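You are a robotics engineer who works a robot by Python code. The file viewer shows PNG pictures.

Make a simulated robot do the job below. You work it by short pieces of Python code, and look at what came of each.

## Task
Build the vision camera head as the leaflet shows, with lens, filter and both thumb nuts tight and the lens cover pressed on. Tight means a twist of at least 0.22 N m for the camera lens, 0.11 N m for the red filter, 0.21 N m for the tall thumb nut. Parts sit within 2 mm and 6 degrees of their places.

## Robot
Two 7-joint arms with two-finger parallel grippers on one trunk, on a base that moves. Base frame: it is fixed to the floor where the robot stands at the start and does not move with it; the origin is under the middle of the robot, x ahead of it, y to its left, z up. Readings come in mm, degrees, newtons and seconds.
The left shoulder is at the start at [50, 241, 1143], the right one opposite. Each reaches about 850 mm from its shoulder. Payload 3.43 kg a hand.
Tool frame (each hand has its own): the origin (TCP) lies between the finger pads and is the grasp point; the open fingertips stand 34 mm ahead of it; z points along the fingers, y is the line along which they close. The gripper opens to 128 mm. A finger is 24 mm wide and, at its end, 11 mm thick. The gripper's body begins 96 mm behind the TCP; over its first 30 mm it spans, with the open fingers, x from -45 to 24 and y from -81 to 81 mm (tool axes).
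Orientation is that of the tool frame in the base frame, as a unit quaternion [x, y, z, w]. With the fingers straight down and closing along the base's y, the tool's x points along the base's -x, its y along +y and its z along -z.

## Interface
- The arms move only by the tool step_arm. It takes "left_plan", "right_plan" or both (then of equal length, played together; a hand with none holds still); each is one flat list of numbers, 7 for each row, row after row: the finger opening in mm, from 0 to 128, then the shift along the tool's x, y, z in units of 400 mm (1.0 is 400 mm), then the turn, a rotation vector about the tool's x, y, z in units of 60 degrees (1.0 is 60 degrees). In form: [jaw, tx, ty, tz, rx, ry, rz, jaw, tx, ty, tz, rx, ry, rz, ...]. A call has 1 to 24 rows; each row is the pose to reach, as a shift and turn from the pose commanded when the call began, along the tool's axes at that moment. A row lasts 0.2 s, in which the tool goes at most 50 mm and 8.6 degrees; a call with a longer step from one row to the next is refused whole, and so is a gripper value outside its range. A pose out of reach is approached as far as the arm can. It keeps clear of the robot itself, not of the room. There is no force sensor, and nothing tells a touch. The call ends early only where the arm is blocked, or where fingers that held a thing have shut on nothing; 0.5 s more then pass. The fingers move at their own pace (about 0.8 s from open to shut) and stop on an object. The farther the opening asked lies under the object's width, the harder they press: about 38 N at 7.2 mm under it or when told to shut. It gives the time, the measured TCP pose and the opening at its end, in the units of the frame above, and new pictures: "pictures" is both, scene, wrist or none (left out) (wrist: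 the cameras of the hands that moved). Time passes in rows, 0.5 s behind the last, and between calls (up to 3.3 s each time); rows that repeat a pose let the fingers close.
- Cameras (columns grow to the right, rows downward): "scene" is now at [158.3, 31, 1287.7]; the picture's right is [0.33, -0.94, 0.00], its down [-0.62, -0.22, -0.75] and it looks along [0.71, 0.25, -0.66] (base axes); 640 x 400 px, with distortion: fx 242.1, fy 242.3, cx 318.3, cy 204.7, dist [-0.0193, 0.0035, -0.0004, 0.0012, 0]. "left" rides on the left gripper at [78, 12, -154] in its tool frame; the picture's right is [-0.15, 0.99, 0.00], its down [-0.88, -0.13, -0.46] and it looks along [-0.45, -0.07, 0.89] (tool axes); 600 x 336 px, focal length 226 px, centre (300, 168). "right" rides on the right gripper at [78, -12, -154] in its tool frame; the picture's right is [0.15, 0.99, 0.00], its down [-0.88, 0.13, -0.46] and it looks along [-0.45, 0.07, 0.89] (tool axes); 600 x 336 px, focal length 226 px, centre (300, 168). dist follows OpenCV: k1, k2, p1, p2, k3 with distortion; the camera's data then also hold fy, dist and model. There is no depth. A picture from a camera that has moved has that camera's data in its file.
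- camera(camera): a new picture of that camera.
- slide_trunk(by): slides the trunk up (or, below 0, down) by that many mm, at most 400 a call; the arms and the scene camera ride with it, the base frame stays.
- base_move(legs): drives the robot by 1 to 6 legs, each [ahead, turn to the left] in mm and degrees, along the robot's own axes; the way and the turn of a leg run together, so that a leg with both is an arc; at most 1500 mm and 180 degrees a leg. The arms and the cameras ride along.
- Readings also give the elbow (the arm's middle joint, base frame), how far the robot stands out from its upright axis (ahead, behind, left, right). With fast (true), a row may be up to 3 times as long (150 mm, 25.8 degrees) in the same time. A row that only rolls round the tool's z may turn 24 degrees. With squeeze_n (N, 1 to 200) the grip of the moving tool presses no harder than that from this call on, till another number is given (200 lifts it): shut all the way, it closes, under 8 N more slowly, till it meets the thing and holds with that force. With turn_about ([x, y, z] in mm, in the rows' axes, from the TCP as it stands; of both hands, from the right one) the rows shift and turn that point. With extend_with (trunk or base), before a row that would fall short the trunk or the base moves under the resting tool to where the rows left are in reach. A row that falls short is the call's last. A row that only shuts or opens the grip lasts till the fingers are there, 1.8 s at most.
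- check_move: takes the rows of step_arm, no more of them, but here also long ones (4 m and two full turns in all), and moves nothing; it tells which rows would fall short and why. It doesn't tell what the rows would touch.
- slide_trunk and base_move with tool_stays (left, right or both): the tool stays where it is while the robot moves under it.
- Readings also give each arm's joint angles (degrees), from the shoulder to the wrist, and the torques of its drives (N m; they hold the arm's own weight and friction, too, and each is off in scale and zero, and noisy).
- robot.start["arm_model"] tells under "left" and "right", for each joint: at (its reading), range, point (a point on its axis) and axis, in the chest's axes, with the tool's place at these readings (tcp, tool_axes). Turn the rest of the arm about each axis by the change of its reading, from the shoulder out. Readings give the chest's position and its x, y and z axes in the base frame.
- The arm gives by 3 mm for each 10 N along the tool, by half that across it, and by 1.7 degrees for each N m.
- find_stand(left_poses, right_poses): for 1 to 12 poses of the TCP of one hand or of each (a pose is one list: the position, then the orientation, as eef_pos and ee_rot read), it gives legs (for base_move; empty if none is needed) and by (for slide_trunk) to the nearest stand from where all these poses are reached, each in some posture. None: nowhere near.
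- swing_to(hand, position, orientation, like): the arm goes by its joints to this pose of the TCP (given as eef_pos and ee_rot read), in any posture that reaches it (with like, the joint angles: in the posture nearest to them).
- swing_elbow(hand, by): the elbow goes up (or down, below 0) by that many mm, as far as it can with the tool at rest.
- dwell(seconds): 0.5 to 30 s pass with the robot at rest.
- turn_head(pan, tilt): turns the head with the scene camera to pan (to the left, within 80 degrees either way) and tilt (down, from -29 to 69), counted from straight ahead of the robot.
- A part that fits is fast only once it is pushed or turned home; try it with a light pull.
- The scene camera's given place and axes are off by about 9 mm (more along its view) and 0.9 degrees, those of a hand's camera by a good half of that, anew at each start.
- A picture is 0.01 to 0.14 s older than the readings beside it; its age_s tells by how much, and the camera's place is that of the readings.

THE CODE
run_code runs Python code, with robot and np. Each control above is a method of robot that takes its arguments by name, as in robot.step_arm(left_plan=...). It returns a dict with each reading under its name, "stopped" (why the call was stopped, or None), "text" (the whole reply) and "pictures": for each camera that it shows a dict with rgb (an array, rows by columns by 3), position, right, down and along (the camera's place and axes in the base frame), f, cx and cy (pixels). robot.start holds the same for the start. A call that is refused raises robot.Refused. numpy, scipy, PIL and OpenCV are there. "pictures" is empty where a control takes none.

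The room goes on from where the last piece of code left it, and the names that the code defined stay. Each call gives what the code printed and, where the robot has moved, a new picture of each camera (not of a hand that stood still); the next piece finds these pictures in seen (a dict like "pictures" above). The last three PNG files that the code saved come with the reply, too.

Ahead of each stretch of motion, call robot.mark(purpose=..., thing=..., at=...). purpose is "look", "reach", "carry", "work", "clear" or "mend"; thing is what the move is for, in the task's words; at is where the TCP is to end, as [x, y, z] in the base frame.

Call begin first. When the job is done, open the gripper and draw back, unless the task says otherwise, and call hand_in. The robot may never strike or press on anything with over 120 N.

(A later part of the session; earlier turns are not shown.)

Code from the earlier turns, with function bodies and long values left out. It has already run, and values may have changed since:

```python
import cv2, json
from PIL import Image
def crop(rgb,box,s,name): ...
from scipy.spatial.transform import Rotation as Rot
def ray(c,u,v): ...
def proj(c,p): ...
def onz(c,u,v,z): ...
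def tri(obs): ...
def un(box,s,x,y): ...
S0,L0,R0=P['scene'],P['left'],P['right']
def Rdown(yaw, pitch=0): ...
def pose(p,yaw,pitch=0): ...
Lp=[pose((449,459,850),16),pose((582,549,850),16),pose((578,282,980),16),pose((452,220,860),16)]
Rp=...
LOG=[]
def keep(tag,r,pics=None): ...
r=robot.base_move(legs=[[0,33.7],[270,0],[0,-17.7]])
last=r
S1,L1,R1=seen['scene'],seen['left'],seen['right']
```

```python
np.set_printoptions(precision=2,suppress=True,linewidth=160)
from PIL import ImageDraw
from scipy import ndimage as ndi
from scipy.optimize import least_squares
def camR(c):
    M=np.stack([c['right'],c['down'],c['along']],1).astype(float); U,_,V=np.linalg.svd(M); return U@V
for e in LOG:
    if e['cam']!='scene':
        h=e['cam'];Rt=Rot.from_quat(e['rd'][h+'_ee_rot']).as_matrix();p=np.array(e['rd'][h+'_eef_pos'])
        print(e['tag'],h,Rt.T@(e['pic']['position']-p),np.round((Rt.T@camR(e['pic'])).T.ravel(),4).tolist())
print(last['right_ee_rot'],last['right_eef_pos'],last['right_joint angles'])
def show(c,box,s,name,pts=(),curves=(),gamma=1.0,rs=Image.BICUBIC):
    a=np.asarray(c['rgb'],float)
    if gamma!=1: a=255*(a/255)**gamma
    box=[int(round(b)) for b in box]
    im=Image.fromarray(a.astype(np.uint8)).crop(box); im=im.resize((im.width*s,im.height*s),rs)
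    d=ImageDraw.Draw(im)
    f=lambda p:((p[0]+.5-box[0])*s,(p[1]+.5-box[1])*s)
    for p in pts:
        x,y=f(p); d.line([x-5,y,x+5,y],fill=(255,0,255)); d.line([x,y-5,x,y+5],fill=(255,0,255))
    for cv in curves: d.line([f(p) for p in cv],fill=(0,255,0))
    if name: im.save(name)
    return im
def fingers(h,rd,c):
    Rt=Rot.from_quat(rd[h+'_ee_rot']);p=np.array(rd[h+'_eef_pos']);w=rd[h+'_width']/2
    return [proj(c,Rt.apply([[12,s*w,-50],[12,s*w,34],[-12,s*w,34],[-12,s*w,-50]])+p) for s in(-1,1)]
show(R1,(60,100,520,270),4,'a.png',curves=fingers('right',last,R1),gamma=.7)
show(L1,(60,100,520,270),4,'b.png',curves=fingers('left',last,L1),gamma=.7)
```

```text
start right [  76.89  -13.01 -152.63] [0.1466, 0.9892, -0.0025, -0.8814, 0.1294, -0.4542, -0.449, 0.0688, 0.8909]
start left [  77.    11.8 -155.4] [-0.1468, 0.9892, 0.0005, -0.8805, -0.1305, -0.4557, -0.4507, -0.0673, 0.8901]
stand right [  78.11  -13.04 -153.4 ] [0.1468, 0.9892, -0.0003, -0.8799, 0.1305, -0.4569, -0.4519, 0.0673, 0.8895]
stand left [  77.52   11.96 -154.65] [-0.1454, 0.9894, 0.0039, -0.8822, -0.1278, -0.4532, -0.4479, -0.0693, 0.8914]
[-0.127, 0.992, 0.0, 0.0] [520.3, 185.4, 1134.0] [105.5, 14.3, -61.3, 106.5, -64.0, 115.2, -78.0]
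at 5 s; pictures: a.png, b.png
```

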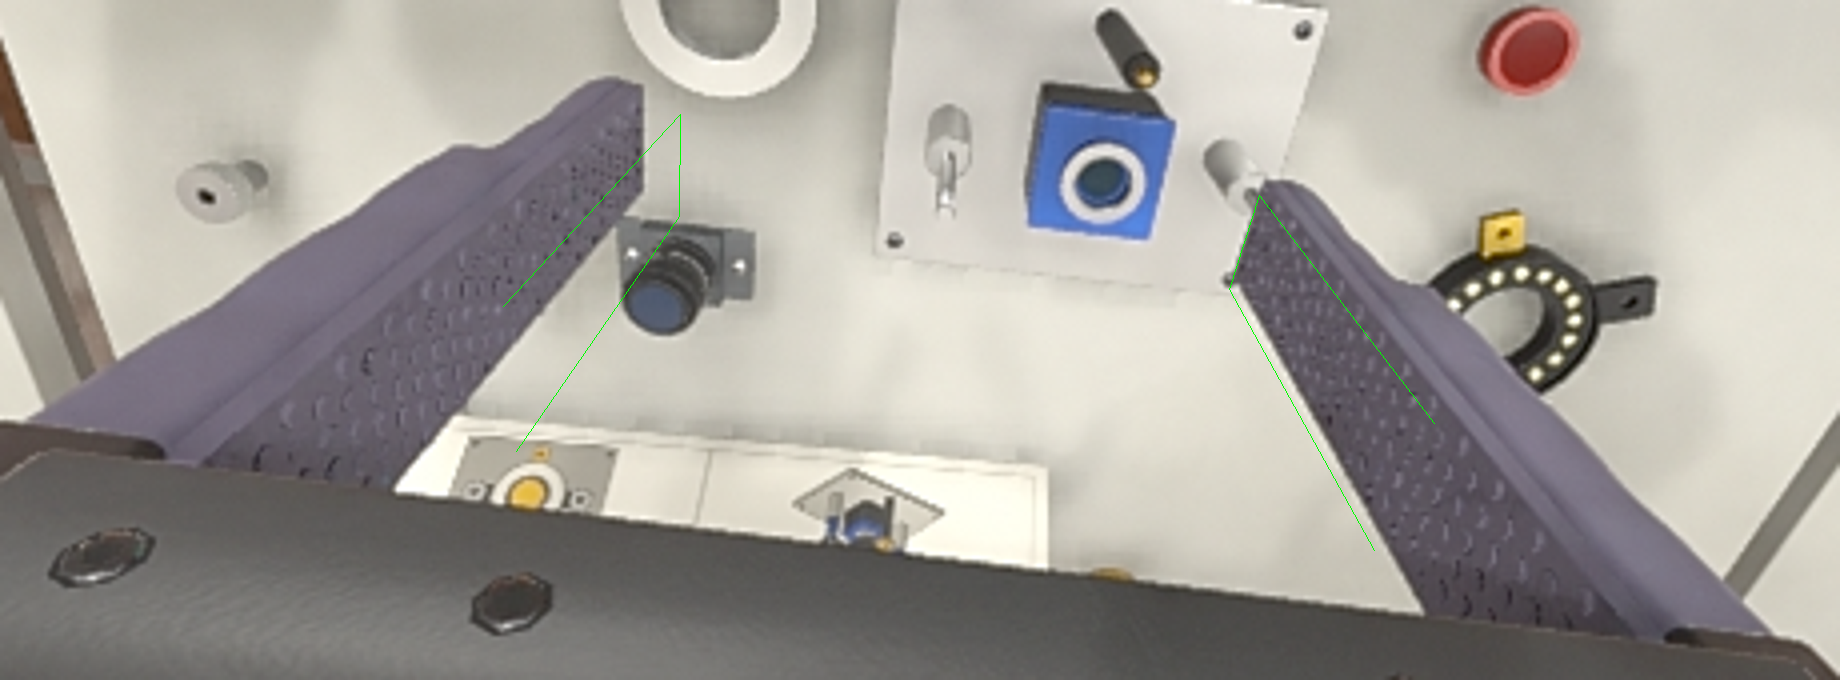

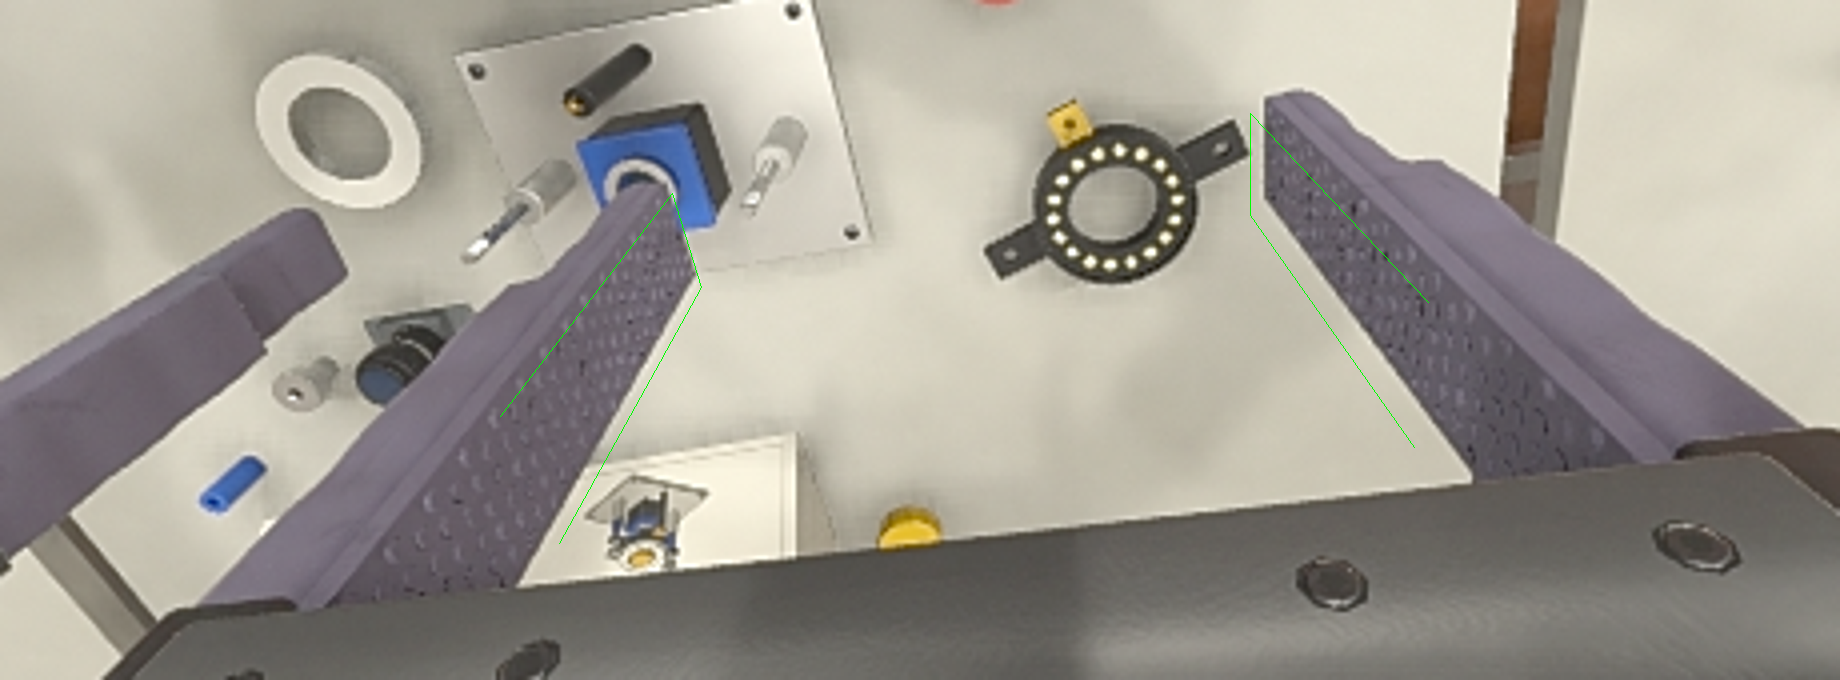

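```python
def orth(M):
    U,_,V=np.linalg.svd(M); return U@V
NOM={'left':(np.array([77.6,12,-154.]),orth(np.array([[-.1467,.9892,0],[-.8805,-.1305,-.4557],[-.4507,-.0669,.8901]]).T)),
     'right':(np.array([77.6,-12,-154.]),orth(np.array([[.1467,.9892,0],[-.8805,.1305,-.4557],[-.4507,.0669,.8901]]).T))}
AM=robot.start['arm_model']
def fk(h,q,rd=None,full=False):
    m=AM[h];R=np.eye(3);t=np.zeros(3);pts=[];ax=[]
    for i in range(7):
        a=np.array(m['axis'][i]);a=a/np.linalg.norm(a);p=np.array(m['point'][i])
        pts.append(R@p+t);ax.append(R@a)
        Ri=Rot.from_rotvec(a*np.radians(q[i]-m['at'][i])).as_matrix()
        t=t+R@(p-Ri@p);R=R@Ri
    p=R@np.array(m['tcp'])+t;Rt=R@orth(np.array(m['tool_axes']).T)
    if rd is not None:
        C=orth(np.array(rd['chest axes']).T);c=np.array(rd['chest position']);p=C@p+c;Rt=C@Rt
        pts=[C@x+c for x in pts];ax=[C@x for x in ax]
    return (p,Rt,np.array(pts),np.array(ax)) if full else (p,Rt)
X={};PRI={};V={};OBS=[]
def par(n,v,s=1e3,mean=None):
    X[n]=np.array(v,float).ravel();PRI[n]=(X[n].copy() if mean is None else np.array(mean,float).ravel(),np.broadcast_to(np.array(s,float),X[n].shape).copy())
for h in('left','right'): par('he_'+h,np.zeros(6),[4,4,5,.6,.6,.6])
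par('base0',np.zeros(3),[1,1,.1])
def rv(v): return cv2.Rodrigues(np.radians(np.array(v,float)))[0]
def addview(n,cam,pic,rd,start=False):
    v=dict(cam=cam,pic=pic,rd={a:b for a,b in rd.items() if a not in('pictures','text')},start=start)
    if cam=='scene': par('v_'+n,np.zeros(6),[9,9,9,1,1,1]); v['R']=camR(pic)
    else:
        t,Rc=NOM[cam];Rt=camR(pic)@Rc.T
        p1=pic['position']-Rt@t;p2=np.array(rd[cam+'_eef_pos'])
        v['p']=(p1+p2)/2;v['R']=Rt
        par('v_'+n,np.zeros(6),[.4,.4,.4,.05,.05,.05])
    V[n]=v
def toolpose(n):
    v=V[n];d=X['v_'+n];return v['p']+d[:3],rv(d[3:])@v['R']
def campose(n):
    v=V[n];d=X['v_'+n]
    if v['cam']=='scene': p=v['pic']['position']+d[:3];R=rv(d[3:])@v['R']
    else:
        pt,Rt=toolpose(n);t,Rc=NOM[v['cam']];e=X['he_'+v['cam']]
        p=pt+Rt@(t+e[:3]);R=Rt@rv(e[3:])@Rc
    if v['start']:
        b=X['base0'];Rb=rv([0,0,b[2]]);p=Rb@p+[b[0],b[1],0];R=Rb@R
    return p,R
def cam(n):
    p,R=campose(n);c=dict(V[n]['pic']);c.update(position=p,right=R[:,0],down=R[:,1],along=R[:,2])
    c['cx']=c['cx']-.5;c['cy']=c['cy']-.5
    if 'f_'+V[n]['cam'] in X: c['f']=c['f']*(1+X['f_'+V[n]['cam']][0]/100)
    return c
def vpars(n):
    v=V[n];return ['v_'+n]+([] if v['cam']=='scene' else ['he_'+v['cam']])+(['base0'] if v['start'] else [])+(['f_'+v['cam']] if 'f_'+v['cam'] in X else [])
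def ores(o):
    if o['view'] is None: return np.atleast_1d(o['fn']())/o['s']
    e=proj(cam(o['view']),np.atleast_2d(o['fn']()))-o['uv']
    return ((e*o['n']).sum(1) if o.get('n') is not None else e.ravel())/o['s']
def solve(it=4,verbose=True):
    global COV,IDX
    IDX={};N=0
    for k in X: IDX[k]=np.arange(N,N+len(X[k]));N+=len(X[k])
    for _ in range(it):
        H=np.zeros((N,N));g=np.zeros(N)
        for k in X:
            m,s=PRI[k];H[IDX[k],IDX[k]]+=1/s**2;g[IDX[k]]+=(X[k]-m)/s**2
        for o in OBS:
            r=ores(o);ks=list(dict.fromkeys((vpars(o['view']) if o['view'] else [])+o['pars']));J=[]
            for k in ks:
                for i in range(len(X[k])):
                    X[k][i]+=1e-4;J.append((ores(o)-r)/1e-4);X[k][i]-=1e-4
            J=np.array(J).T;ii=np.concatenate([IDX[k] for k in ks])
            w=1/np.maximum(1,np.abs(r)*o['s']/o.get('hub',2*o['s']))
            H[np.ix_(ii,ii)]+=J.T@(J*w[:,None]);g[ii]+=J.T@(r*w)
        COV=np.linalg.inv(H);d=-COV@g
        for k in X: X[k]+=d[IDX[k]]
    if verbose:
        for n in V:
            rr=[ores(o)*o['s'] for o in OBS if o['view']==n]
            if rr: print(n,'%.2f'%np.sqrt(np.mean(np.concatenate(rr)**2)),end='; ')
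        print()
def rep(*ks):
    for k in ks: print(k,X[k],'+-',np.sqrt(np.diag(COV)[IDX[k]]))
def drop(view=None,name=None):
    OBS[:]=[o for o in OBS if not((view is None or o['view']==view) and (name is None or o['name']==name))]
def addpt(view,name,uv,s=.25):
    drop(view,name)
    OBS.append(dict(view=view,name=name,fn=lambda:X[name][:3],pars=[name],uv=np.array([uv],float),s=s))
def gray(pic): return np.asarray(pic['rgb'],float).mean(2)
def blob(pic,uv,r,sign=-1):
    g=gray(pic)*sign;u,v=uv
    for _ in range(5):
        yy,xx=np.mgrid[int(v-r-3):int(v+r+4),int(u-r-3):int(u+r+4)]
        d=np.hypot(xx-u,yy-v);a=g[yy,xx]
        bg=np.median(a[(d>r-.5)&(d<r+1)]);top=a[d<r].max()
        w=np.clip((a-bg)/(top-bg)-.15,0,.4)*(d<r)
        u,v=(w*xx).sum()/w.sum(),(w*yy).sum()/w.sum()
    return np.array([u,v])
addview('L0','left',L0,robot.start,True);addview('R0','right',R0,robot.start,True);addview('S0','scene',S0,robot.start,True)
addview('L1','left',L1,last);addview('R1','right',R1,last);addview('S1','scene',S1,last)
for n,p in dict(FL=(483,353,822),FR=(533,169,822),BR=(675,209,822),BL=(623,396,822)).items(): par(n,p)
man={'S0':((160,130),5,dict(FL=(420,515),FR=(790,528),BR=(805,350))),
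'L0':((220,100),5,dict(FL=(689,299),FR=(352,433),BL=(769,505))),
'R0':((290,160),5,dict(FL=(795,178),FR=(393,218),BR=(393,428))),
'S1':((205,215),4,dict(FL=(348,466),FR=(781,617))),
'R1':((90,45),4,dict(FL=(1183,249),FR=(800,201),BR=(774,460))),
'L1':((60,100),4,dict(FL=(793,10),FR=(477,70),BL=(852,232)))}
for vn,(b,s,d) in man.items():
    for n,xy in d.items():
        uv=un(b,s,*xy);u2=blob(V[vn]['pic'],uv,4.5 if vn=='S1' else 3.5 if vn[1]=='1' else 2.8);addpt(vn,n,u2);print(vn,n,u2-uv,end=' ')
# finger tip corners
par('fing',[12,0.0,34],[.5,.7,.7])
def addfing(view,pts,s=.6):
    h=V[view]['cam'];w=V[view]['rd'][h+'_width']/2
    def fn():
        p,R=toolpose(view);a,b,c=X['fing']
        return np.array([[a,-w-b,c],[-a,-w-b,c],[a,w+b,c],[-a,w+b,c]])@R.T+p
    drop(view,'fing');OBS.append(dict(view=view,name='fing',fn=fn,pars=['fing'],uv=np.array(pts,float),s=s))
print();solve(6);rep('FL','FR','BR','BL','he_left','he_right','base0')
ims=[show(R0,(195,110,235,160),12,None),show(R0,(360,135,400,185),12,None),show(L0,(205,135,245,185),12,None),show(L1,(360,110,400,160),12,None)]
def tile(ims,name,cols=None):
    cols=cols or len(ims);w=max(i.width for i in ims);h=max(i.height for i in ims)
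    o=Image.new('RGB',(w*cols,h*((len(ims)+cols-1)//cols)))
    for k,i in enumerate(ims): o.paste(i,(w*(k%cols),h*(k//cols)))
    o.save(name)
tile(ims,'a.png')
for h in('left','right'): print(fk(h,last[h+'_joint angles'],last)[0],last[h+'_eef_pos'],V[h[0].upper()+'1']['p'])
```

```text
S0 FL [0.   0.28] S0 FR [-0.    0.31] S0 BR [0.   0.23] L0 FL [0.24 0.34] L0 FR [0.2  0.55] L0 BL [0.17 0.28] R0 FL [0.18 0.22] R0 FR [0.27 0.55] R0 BR [-0.04  0.01] S1 FL [0.27 0.22] S1 FR [-0.03  0.01] R1 FL [0.11 0.4 ] R1 FR [0.16 0.17] R1 BR [0.19 0.19] L1 FL [-0.    0.29] L1 FR [0.   0.42] L1 BL [-0.06  0.23] 
L0 0.05; R0 0.04; S0 0.06; L1 0.03; R1 0.03; S1 0.01; 
FL [472.69 346.32 837.61] +- [3.9  3.18 4.48]
FR [525.12 166.49 837.81] +- [4.23 3.77 4.23]
BR [656.99 204.83 837.44] +- [4.86 3.88 4.88]
BL [604.72 384.71 837.63] +- [4.65 3.42 5.4 ]
he_left [-0.02 -1.5  -1.29  0.4  -0.12  0.53] +- [3.28 3.19 3.5  0.35 0.38 0.29]
he_right [-2.23  1.91  3.92  0.22  0.03 -0.28] +- [3.21 3.28 3.43 0.35 0.39 0.26]
base0 [-0.05 -0.03  0.01] +- [0.96 0.95 0.09]
[ 439.67  441.59 1194.03] [440.7, 442.1, 1192.8] [ 440.56  441.82 1193.02]
[ 520.13  184.64 1134.07] [520.3, 185.4, 1134.0] [ 520.27  184.89 1133.75]
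at 5 s; pictures: a.png
```

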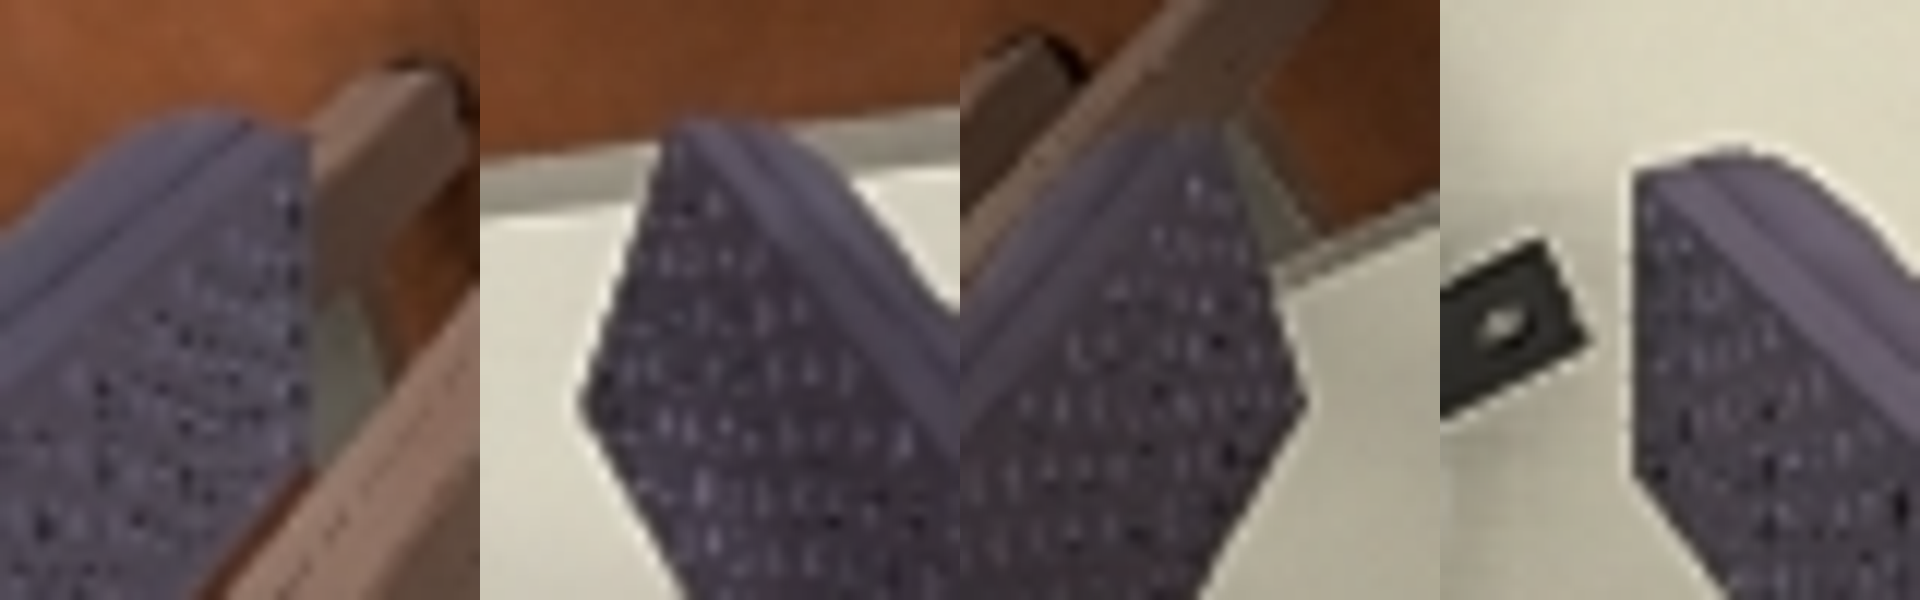

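```python
addfing('R1',[(220.3,120.4),(220.2,147.2),(374.9,144.7),(367.8,168.1)],.4)
addfing('L1',[(226.6,144.9),(233.5,168.1),(375.5,123.8),(375.5,149.1)],.4)
solve(5);rep('FL','FR','BR','BL','he_left','he_right','base0','fing')
BX={k:(v[0],v[1]) for k,v in man.items()}
def T(**kw): return tri([(cam(k),*un(*BX[k],*v)) for k,v in kw.items()])
print('lens top',*T(S1=(1080,275),R1=(538,525),L1=(379,382)))
print('mount',*T(S1=(599,325),R1=(982,403),S0=(614,343),L0=(578,538)))
print('white',*T(R1=(598,218),L1=(338,133),L0=(214,524),R0=(200,274)))
print('red',*T(R1=(1414,271),S1=(122,397),R0=(1051,144),S0=(200,512)))
print('sp1',*T(R1=(987,75),S1=(566,719),S0=(613,592),L0=(430,302)))
print('nut1',*T(S1=(1250,329),L1=(296,392),S0=(1147,290)))
print('nut2',*T(S1=(1691,502),R1=(86,415),S0=(1428,330)))
print('sp2',*T(L1=(213,501),S0=(1287,214)))
print('tab',*T(S1=(178,216),R1=(1384,453),L1=(1069,124),R0=(1050,297)))
print('Rpost',*T(S1=(799,305),R1=(826,434),L1=(467,257),S0=(750,264)))
print('Lpost',*T(S1=(438,210),L1=(748,208),S0=(456,256),L0=(748,556)))
print('pin',*T(S1=(572,418),R1=(1026,298),L1=(572,106),S0=(581,370),L0=(541,487)))
print('hs1',*T(S1=(977,313),R1=(619,485)),'hs2',*T(S1=(1107,347),R1=(512,472)))
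```

```text
L0 0.08; R0 0.04; S0 0.07; L1 0.11; R1 0.22; S1 0.01; 
FL [476.11 349.24 833.92] +- [1.81 1.15 3.02]
FR [529.57 169.62 833.97] +- [1.79 1.3  2.94]
BR [661.11 208.61 833.86] +- [2.37 1.38 3.66]
BL [607.57 388.5  834.91] +- [2.41 1.36 3.7 ]
he_left [-2.57 -1.33  1.76  0.27 -0.19  0.14] +- [1.11 0.93 1.75 0.22 0.26 0.14]
he_right [-6.97  3.    8.11  0.15 -0.02 -0.58] +- [1.19 1.06 1.71 0.27 0.31 0.14]
base0 [ 0.15 -0.11 -0.  ] +- [0.88 0.87 0.08]
fing [11.58  0.96 33.81] +- [0.16 0.56 0.69]
lens top [718.23 108.34 884.2 ] [1.34 0.84 1.21]
mount [568.04 278.5  893.85] [0.99 0.69 0.45 0.35]
white [575.08  83.5  835.05] [0.19 0.41 0.51 0.17]
red [439.27 456.36 835.32] [0.9  0.22 0.72 0.68]
sp1 [445.88 222.49 861.16] [1.42 1.39 0.94 1.28]
nut1 [757.5   29.51 853.6 ] [2.78 2.59 0.34]
nut2 [ 768.2  -123.82  857.31] [3.41 2.42 1.21]
sp2 [849.84 -42.05 862.31] [1.28 1.28]
tab [525.38 511.93 829.6 ] [0.81 0.57 0.34 0.08]
Rpost [589.24 210.58 946.33] [1.52 0.32 1.03 0.75]
Lpost [547.42 348.01 946.35] [1.15 0.48 0.97 0.43]
pin [511.06 262.45 928.77] [2.19 0.72 1.09 0.72 1.23]
hs1 [705.08 136.39 842.03] [0.65 0.65] hs2 [716.25  82.46 849.2 ] [0.54 0.54]
at 5 s; pictures: none, as the robot has not moved
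```

```python
CMD={'left':[V['L1']['p'].copy(),V['L1']['R'].copy(),2],'right':[V['R1']['p'].copy(),V['R1']['R'].copy(),2]}
JAW={'left':128.,'right':128.}
def yawof(R): return np.degrees(np.arctan2(-R[0,1],R[1,1]))
ST={h:np.array([*CMD[h][0],yawof(CMD[h][1]),0.]) for h in CMD}   # x y z yaw pitch
def path(h,wps,jaw=None,v=42,w=8.2,blend=30,jfrom=0,jto=.7,ease=True):
    P=[ST[h]]+[np.array(list(q)+[0]*(5-len(q)),float) for q in wps]
    cost=lambda d:np.maximum(np.linalg.norm(d[...,:3],axis=-1)/v,np.linalg.norm(d[...,3:],axis=-1)/w)
    pts=[P[0]]
    for i in range(1,len(P)-1):
        a,b,c=P[i-1],P[i],P[i+1]
        fa=min(.5,blend/max(1e-6,np.linalg.norm((a-b)[:3])));fc=min(.5,blend/max(1e-6,np.linalg.norm((c-b)[:3])))
        A=b+(a-b)*fa;C=b+(c-b)*fc
        pts+=[(1-t)**2*A+2*t*(1-t)*b+t*t*C for t in np.linspace(0,1,15)]
    pts=np.array(pts+[P[-1]]);s=np.r_[0,np.cumsum(cost(np.diff(pts,axis=0))+1e-9)]
    n=1
    while True:
        st=np.ones(n)
        if ease:
            k=np.arange(n);st=np.minimum(1,np.minimum((k+1)*.45,(n-k)*.35))
        if st.sum()>=s[-1]: break
        n+=1
    u=np.cumsum(st)/st.sum()
    Q=np.stack([np.interp(u*s[-1],s,pts[:,i]) for i in range(5)],1)
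    J=np.full(n,JAW[h]) if jaw is None else np.where(u>=jfrom,jaw,JAW[h])
    return Q,J
def rows(h,Q,J):
    p0,R0=CMD[h][:2];out=[];prev=np.zeros(3)
    for q,j in zip(Q,J):
        r=Rot.from_matrix(R0.T@Rdown(q[3],q[4]).as_matrix()).as_rotvec(degrees=True)
        a=np.linalg.norm(r)
        if a>1e-6:
            r2=r*(1-360/a)
            if np.linalg.norm(r2-prev)<np.linalg.norm(r-prev): r=r2
        prev=r
        out+=[float(j),*(R0.T@(q[:3]-p0)/400),*(r/60)]
    return [float(x) for x in out]
def meas(h,r):
    p=np.array(r[h+'_eef_pos']);R=Rot.from_quat(r[h+'_ee_rot']).as_matrix()
    if h in r['pictures']:
        pic=r['pictures'][h];t,Rc=NOM[h];R=camR(pic)@Rc.T;p=(p+pic['position']-R@t)/2
    return p,R
def status(h,r):
    p,R=meas(h,r);e=Rot.from_matrix(R@CMD[h][1].T).as_rotvec(degrees=True)
    print(h,'t',r['time_s'],'stop',r['stopped'],'cmd',ST[h],'dp',p-CMD[h][0],'dr',e,'w',r[h+'_width'],'\n   q',r[h+'_joint angles'],'tau',r[h+'_joint torques'],'chest z',r['chest position'][2])
def play(plans,pictures='wrist',quiet=False,**kw):
    global last
    n=max(len(Q) for Q,J in plans.values())
    plans={h:(np.vstack([Q]+[Q[-1:]]*(n-len(Q))),np.r_[J,[J[-1]]*(n-len(J))]) for h,(Q,J) in plans.items()}
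    for a in range(0,n,24):
        args={h+'_plan':rows(h,Q[a:a+24],J[a:a+24]) for h,(Q,J) in plans.items()}
        if a+24>=n and pictures: args['pictures']=pictures
        r=robot.step_arm(**args,**kw);last=r
        for h,(Q,J) in plans.items():
            q=Q[a:a+24][-1];ST[h]=q.copy();CMD[h][0]=q[:3].copy();CMD[h][1]=Rdown(q[3],q[4]).as_matrix();JAW[h]=float(J[a:a+24][-1])
        if r['stopped'] or 'short' in r['text']:
            print(r['text']);raise RuntimeError('stopped: %s'%r['stopped'])
    if not quiet:
        for h in plans: status(h,r)
    return r
def check(h,Q,J=None):
    J=np.full(len(Q),JAW[h]) if J is None else J
    k=np.unique(np.linspace(0,len(Q)-1,min(24,len(Q))).round().astype(int))
    t=robot.check_move(**{h+'_plan':rows(h,Q[k],J[k])})['text'];return t
def go(h,wps,jaw=None,pictures='wrist',squeeze_n=None,quiet=False,**kw):
    Q,J=path(h,wps,jaw,**kw)
    return play({h:(Q,J)},pictures,quiet,**({} if squeeze_n is None else dict(squeeze_n=squeeze_n)))
Q,J=path('right',[(680,122,1050,40),(718,108,965,45)],66,blend=60)
print(len(Q));print(check('right',Q,J))
```

```text
9
every row is in reach
at 5 s; pictures: scene
```

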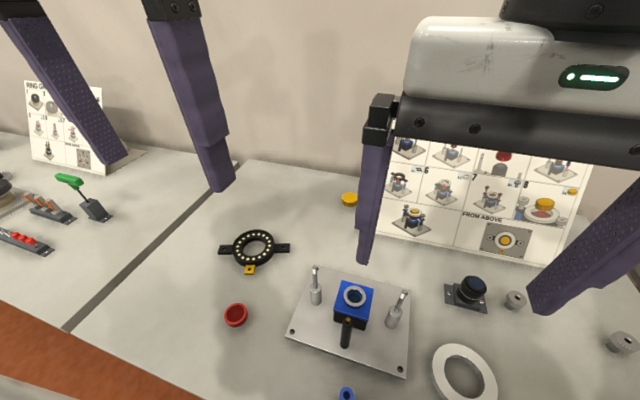

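```python
robot.mark(purpose='look',thing='camera lens',at=[520,185,1134])
r=robot.turn_head(pan=0,tilt=54);S2=r['pictures']['scene'];addview('S2','scene',S2,r)
robot.mark(purpose='reach',thing='camera lens',at=[718,108,897])
r=play({'right':(Q,J)},'both')
addview('R2','right',r['pictures']['right'],r);S2b=r['pictures']['scene']
show(V['R2']['pic'],(0,0,600,336),3,'a.png')
show(S2b,(0,0,640,400),3,'b.png')
```

```text
right t 8.2 stop None cmd [718. 108. 965.  45.   0.] dp [ 0.89 -1.83 -0.34] dr [ 0.06  0.3  -0.08] w 65.6 
   q [97.8, 36.5, -90.0, 96.0, -83.0, 94.0, -150.6] tau [15.03, 0.61, 5.94, -0.44, -0.03, 0.05, -0.01] chest z 1143.7
at 8 s; pictures: scene, right, a.png, b.png
```

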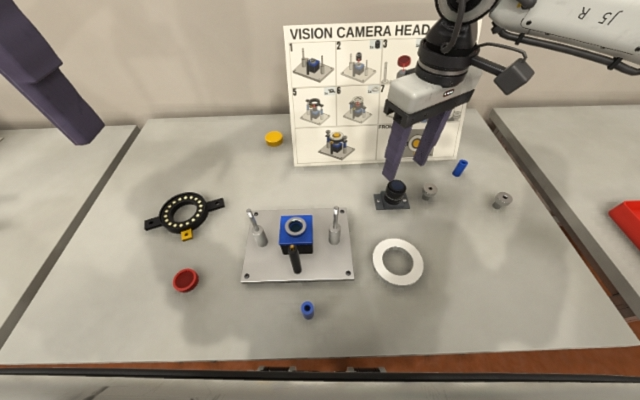

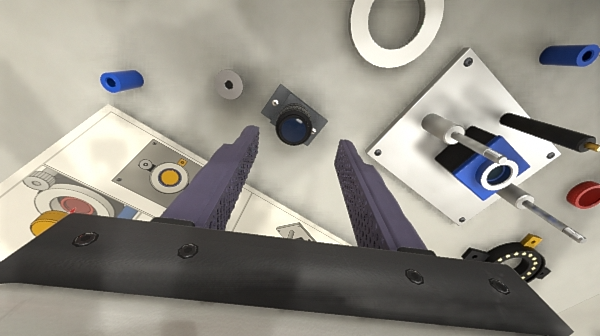

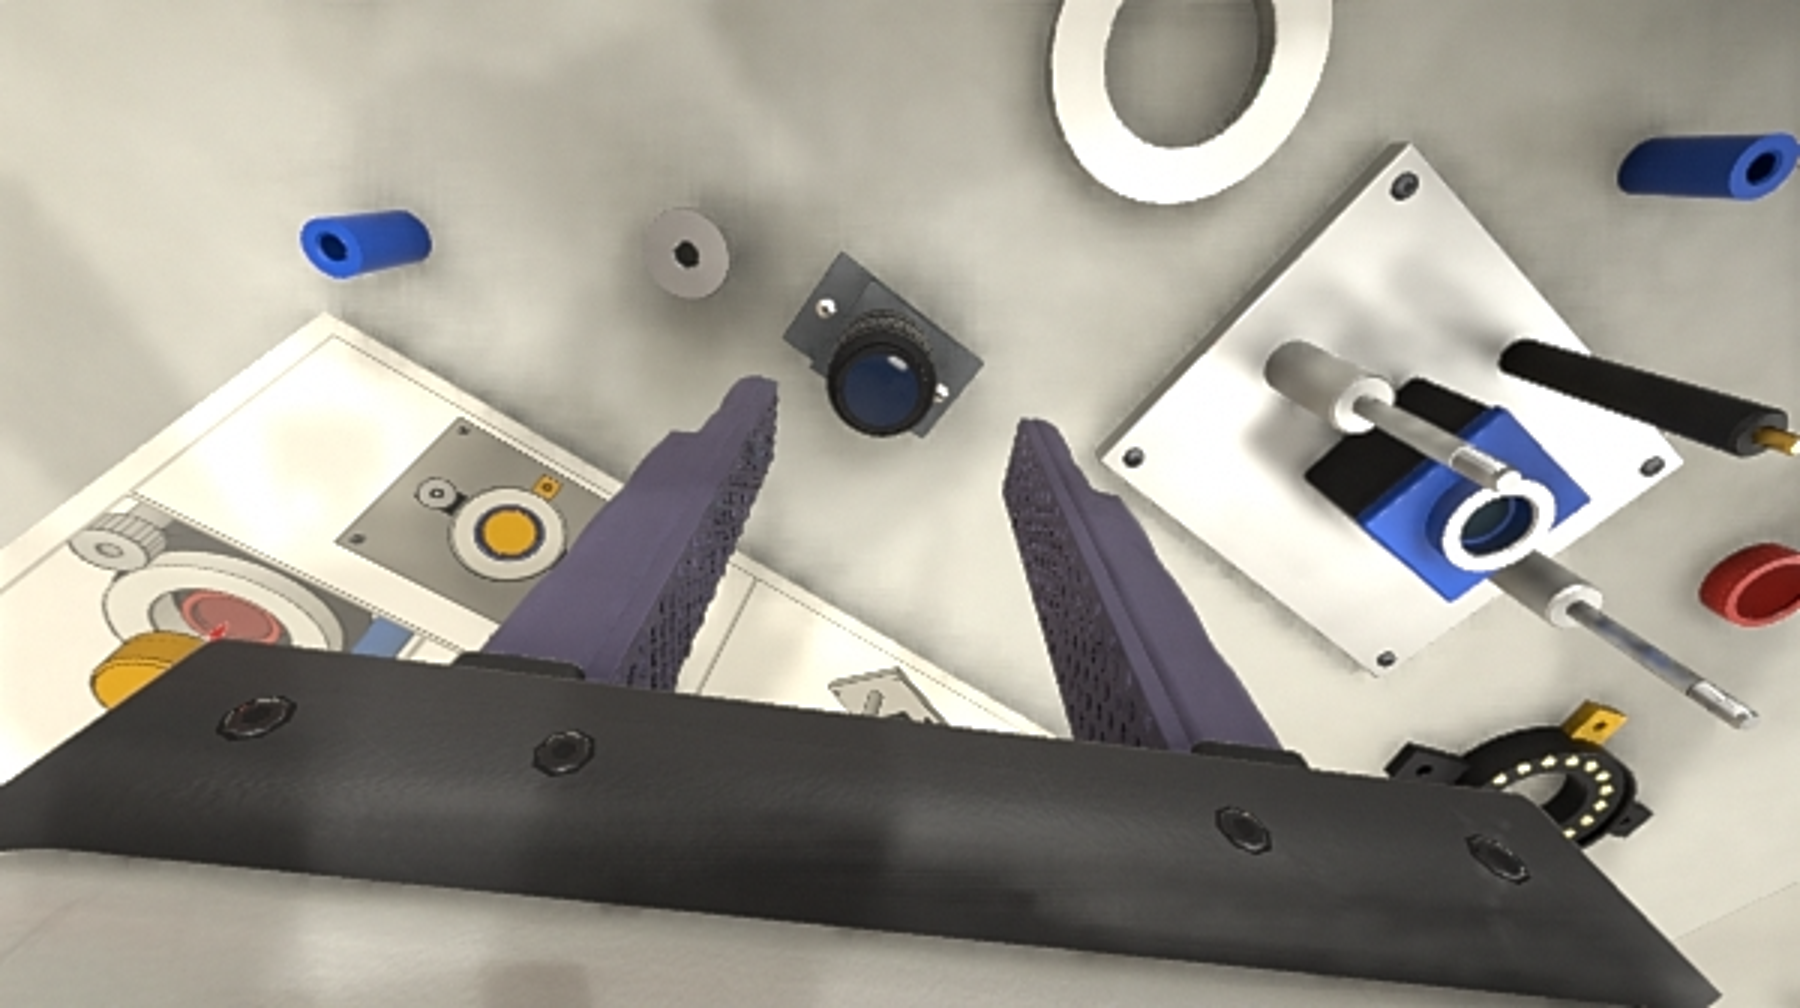

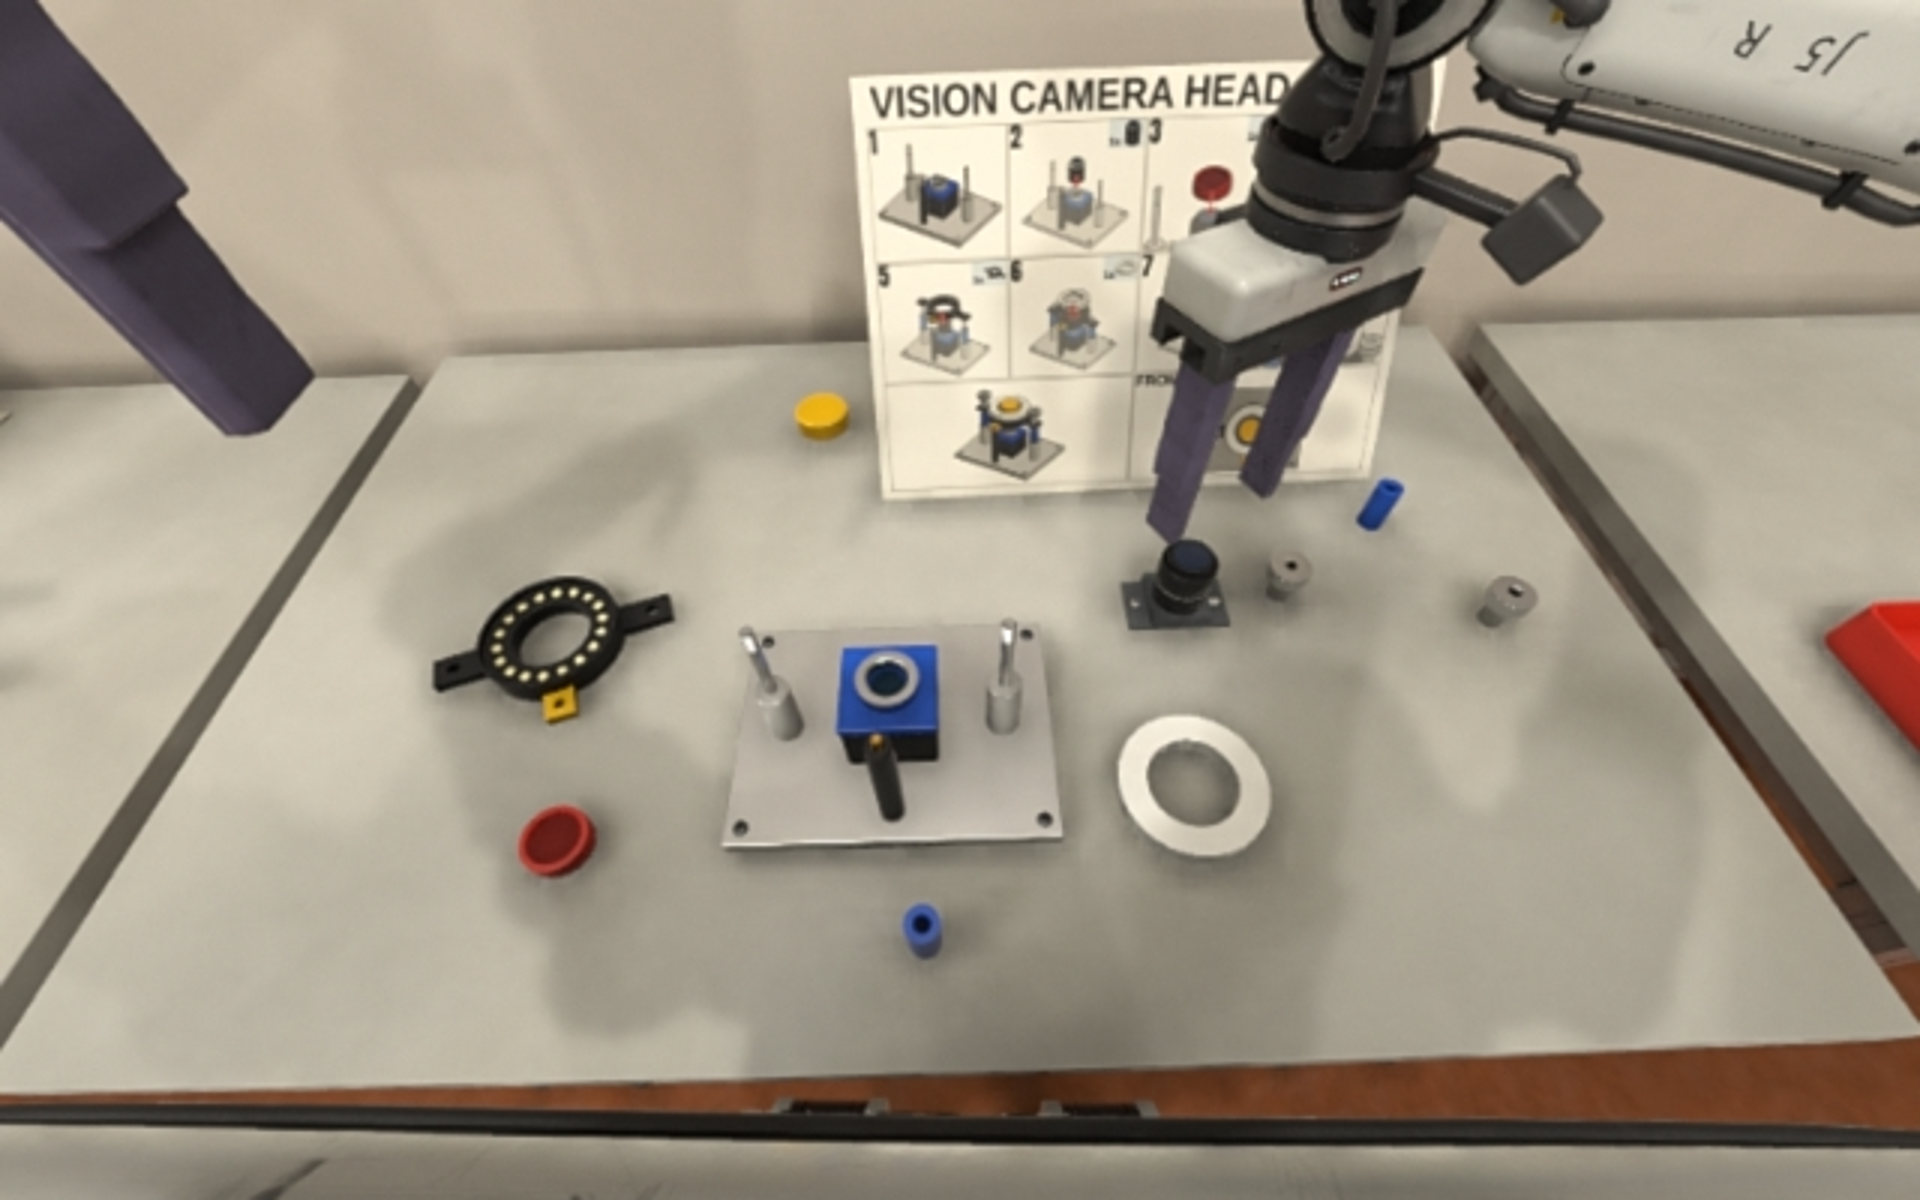

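```python
def autopt(view,name,r,sign=-1,uv=None,s=.25,chan=None):
    uv=proj(cam(view),X[name][:3]) if uv is None else np.array(uv,float)
    u2=blob(V[view]['pic'],uv,r,sign);addpt(view,name,u2,s);return u2-uv
BX['R2']=((0,0),3);BX['S2']=((0,0),3);V['S2']['pic']=S2b
for n,xy,r_ in [('FR',(1405,185),7),('BR',(1133,456),5.5),('FL',(1652,465),6),('BL',(1386,658),4.5)]: autopt('R2',n,r_,uv=un(*BX['R2'],*xy))
for n,xy in [('FR',(1045,819)),('BR',(1026,633)),('FL',(740,828)),('BL',(769,641))]: autopt('S2',n,3.6 if n[0]=='F' else 2.8,uv=un(*BX['S2'],*xy))
def newpt(name,r,sign=-1,s=.3,**kw):
    if name not in X: par(name,T(**kw)[0])
    for k,xy in kw.items():
        uv=un(*BX[k],*xy)
        if r:
            c=cam(k);rp=r*c['f']/((X[name][:3]-c['position'])@c['along'])
            uv=blob(V[k]['pic'],uv,max(rp,2.2),sign)
        addpt(k,name,uv,s)
newpt('tabh',6,S1=(178,216),R1=(1384,453),L1=(1069,124),R0=(1050,297),R2=(1600,724),S2=(560,703))
newpt('sp1h',6.5,R1=(987,75),S0=(613,592),L0=(430,302),R2=(1763,166),S2=(922,924),s=.5)
newpt('sp2h',6,L1=(213,501),R2=(331,244),S2=(1390,486),s=.5)
newpt('n1h',7,R2=(686,254),S2=(1291,565),L1=(296,392),S1=(1250,329),s=.6)
newpt('n2h',7,R1=(86,415),S2=(1516,591),S1=(1691,502),s=.6)
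solve(4);rep('FL','FR','BR','BL','he_left','he_right','base0','fing','tabh','sp1h','sp2h','n1h','n2h')
ANG=np.radians(np.arange(0,360,10))
def circ(x,y,z,r,a=ANG): return np.stack([x+r*np.cos(a),y+r*np.sin(a),np.broadcast_to(z,np.shape(a))],1)
def findedge(pic,uv,nrm,search,score=None,minc=6):
    rgb=np.asarray(pic['rgb'],float);t=np.arange(-search-1,search+1.01,.125)
    pp=uv[:,None]+t[None,:,None]*nrm[:,None]
    ch=[rgb[...,k] for k in range(3)] if score is None else [score(rgb)]
    pr=np.stack([ndi.map_coordinates(c,[pp[...,1],pp[...,0]],order=3,mode='nearest') for c in ch],-1)
    d=(pr[:,8:]-pr[:,:-8]);tt=t[4:-4]
    g=np.sqrt((d**2).mean(-1)) if score is None else -d[...,0]
    k=g.argmax(1);ok=(g.max(1)>minc)&(np.abs(tt[k])<search+.3)&(uv[:,0]>2)&(uv[:,1]>2)&(uv[:,0]<rgb.shape[1]-3)&(uv[:,1]<rgb.shape[0]-3)
    return uv+tt[k][:,None]*nrm,ok
def handmask(view):
    # pixels covered by the own fingers and the gripper's body
    v=V[view];H,W=v['pic']['rgb'].shape[:2];m=np.zeros((H,W),np.uint8)
    if v['cam']=='scene': return m
    p,R=toolpose(view);w=v['rd'][v['cam']+'_width']/2;c=cam(view)
    for s in(-1,1):
        for pts in([[x,s*(w+y),z] for x in(-12,12) for y in(0,12) for z in(34,0)],[[x,s*(w+y),z] for x in(-14,14) for y,z in((0,5),(20,5),(0,-90),(24,-90))]):
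            cv2.fillConvexPoly(m,cv2.convexHull(proj(c,np.array(pts)@R.T+p).round().astype(np.int32)),1)
    e=[(0,200),(65,206),(530,259),(600,268),(600,336),(0,336)] if v['cam']=='right' else [(0,268),(100,254),(500,212),(600,203),(600,336),(0,336)]
    cv2.fillPoly(m,[np.array(e,np.int32)],1)
    return cv2.dilate(m,np.ones((5,5),np.uint8))
def addedge(view,name,fn,pars,search=2,score=None,sel=None,hull=False,s=.6,minc=6):
    c=cam(view);P3=fn();uv=proj(c,P3);idx=np.arange(len(uv))
    if hull: idx=cv2.convexHull(uv.astype(np.float32),returnPoints=False)[:,0]
    n=len(ANG) if hull else len(uv);b=(idx//n)*n
    tg=uv[b+(idx+1)%n]-uv[b+(idx-1)%n];nr=np.stack([tg[:,1],-tg[:,0]],1);nr/=np.linalg.norm(nr,axis=1)[:,None]
    nr*=np.sign(((uv[idx]-uv.mean(0))*nr).sum(1))[:,None]
    e,ok=findedge(V[view]['pic'],uv[idx],nr,search,score,minc)
    m=handmask(view);ii=np.clip(e.round().astype(int),0,[m.shape[1]-1,m.shape[0]-1]);ok&=m[ii[:,1],ii[:,0]]==0
    if sel is not None: ok&=sel(P3[idx],uv[idx],nr)
    drop(view,name);idx=idx[ok]
    if len(idx)>2: OBS.append(dict(view=view,name=name,fn=lambda:fn()[idx],pars=pars,uv=e[ok],n=nr[ok],s=s,hub=.35))
    return len(idx)
def look(view,p,rmm,px=480,curves=(),gamma=1,names=None,pts=()):
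    c=cam(view);p=np.array(p[:3],float);u,v=proj(c,p);rp=rmm*c['f']/((p-c['position'])@c['along']);s=max(1,int(px/2/rp));rp=px/2/s
    pp=[q for o in OBS if o['view']==view and names and o['name'] in names for q in o['uv']]+[proj(c,np.array(q,float)) for q in pts]
    return show(V[view]['pic'],(u-rp,v-rp,u+rp,v+rp),s,None,pts=pp,curves=[proj(c,np.vstack([k,k[:1]])) for k in curves],gamma=gamma)
print('lens',*T(S1=(1080,275),R1=(538,525),R2=(880,389),S2=(1190,558)))
print('mount',*T(S1=(599,325),R1=(982,403),R2=(1498,523),S2=(887,679)))
tile([look(v,(718,108,865),45,600,gamma=.5) for v in('R2','S2','S1','R1','L1')],'a.png',3)
tile([look(v,(568,278,890),45,600,gamma=.8) for v in('R2','S2','S1','R1','L0')],'b.png',3)
```

```text
L0 0.12; R0 0.06; S0 0.09; L1 0.12; R1 0.19; S1 0.04; S2 0.06; R2 0.06; 
FL [476.2  348.45 832.21] +- [1.   0.71 1.67]
FR [529.54 168.27 832.4 ] +- [0.95 0.67 1.63]
BR [661.73 207.43 831.76] +- [0.75 0.75 1.91]
BL [608.3  387.59 831.79] +- [0.9  0.84 1.78]
he_left [-3.04 -0.85  1.98  0.39 -0.09  0.2 ] +- [0.86 0.61 1.65 0.14 0.17 0.11]
he_right [-7.26  3.87  7.99  0.36  0.07 -0.47] +- [0.86 0.55 1.63 0.14 0.18 0.09]
base0 [-0.01 -0.19 -0.01] +- [0.73 0.76 0.07]
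fing [11.56  0.9  33.81] +- [0.16 0.54 0.69]
tabh [526.1  512.36 826.78] +- [1.05 0.98 1.89]
sp1h [445.94 221.43 859.11] +- [1.06 0.73 1.66]
sp2h [851.58 -44.44 859.58] +- [2.91 1.88 4.36]
n1h [755.15  29.8  854.08] +- [1.25 0.95 3.11]
n2h [ 767.18 -123.73  856.71] +- [ 9.21  7.56 10.96]
lens [725.05 105.64 874.64] [0.64 0.93 0.2  0.51]
mount [568.66 277.7  890.8 ] [0.42 0.29 0.8  0.41]
at 8 s; pictures: a.png, b.png
```

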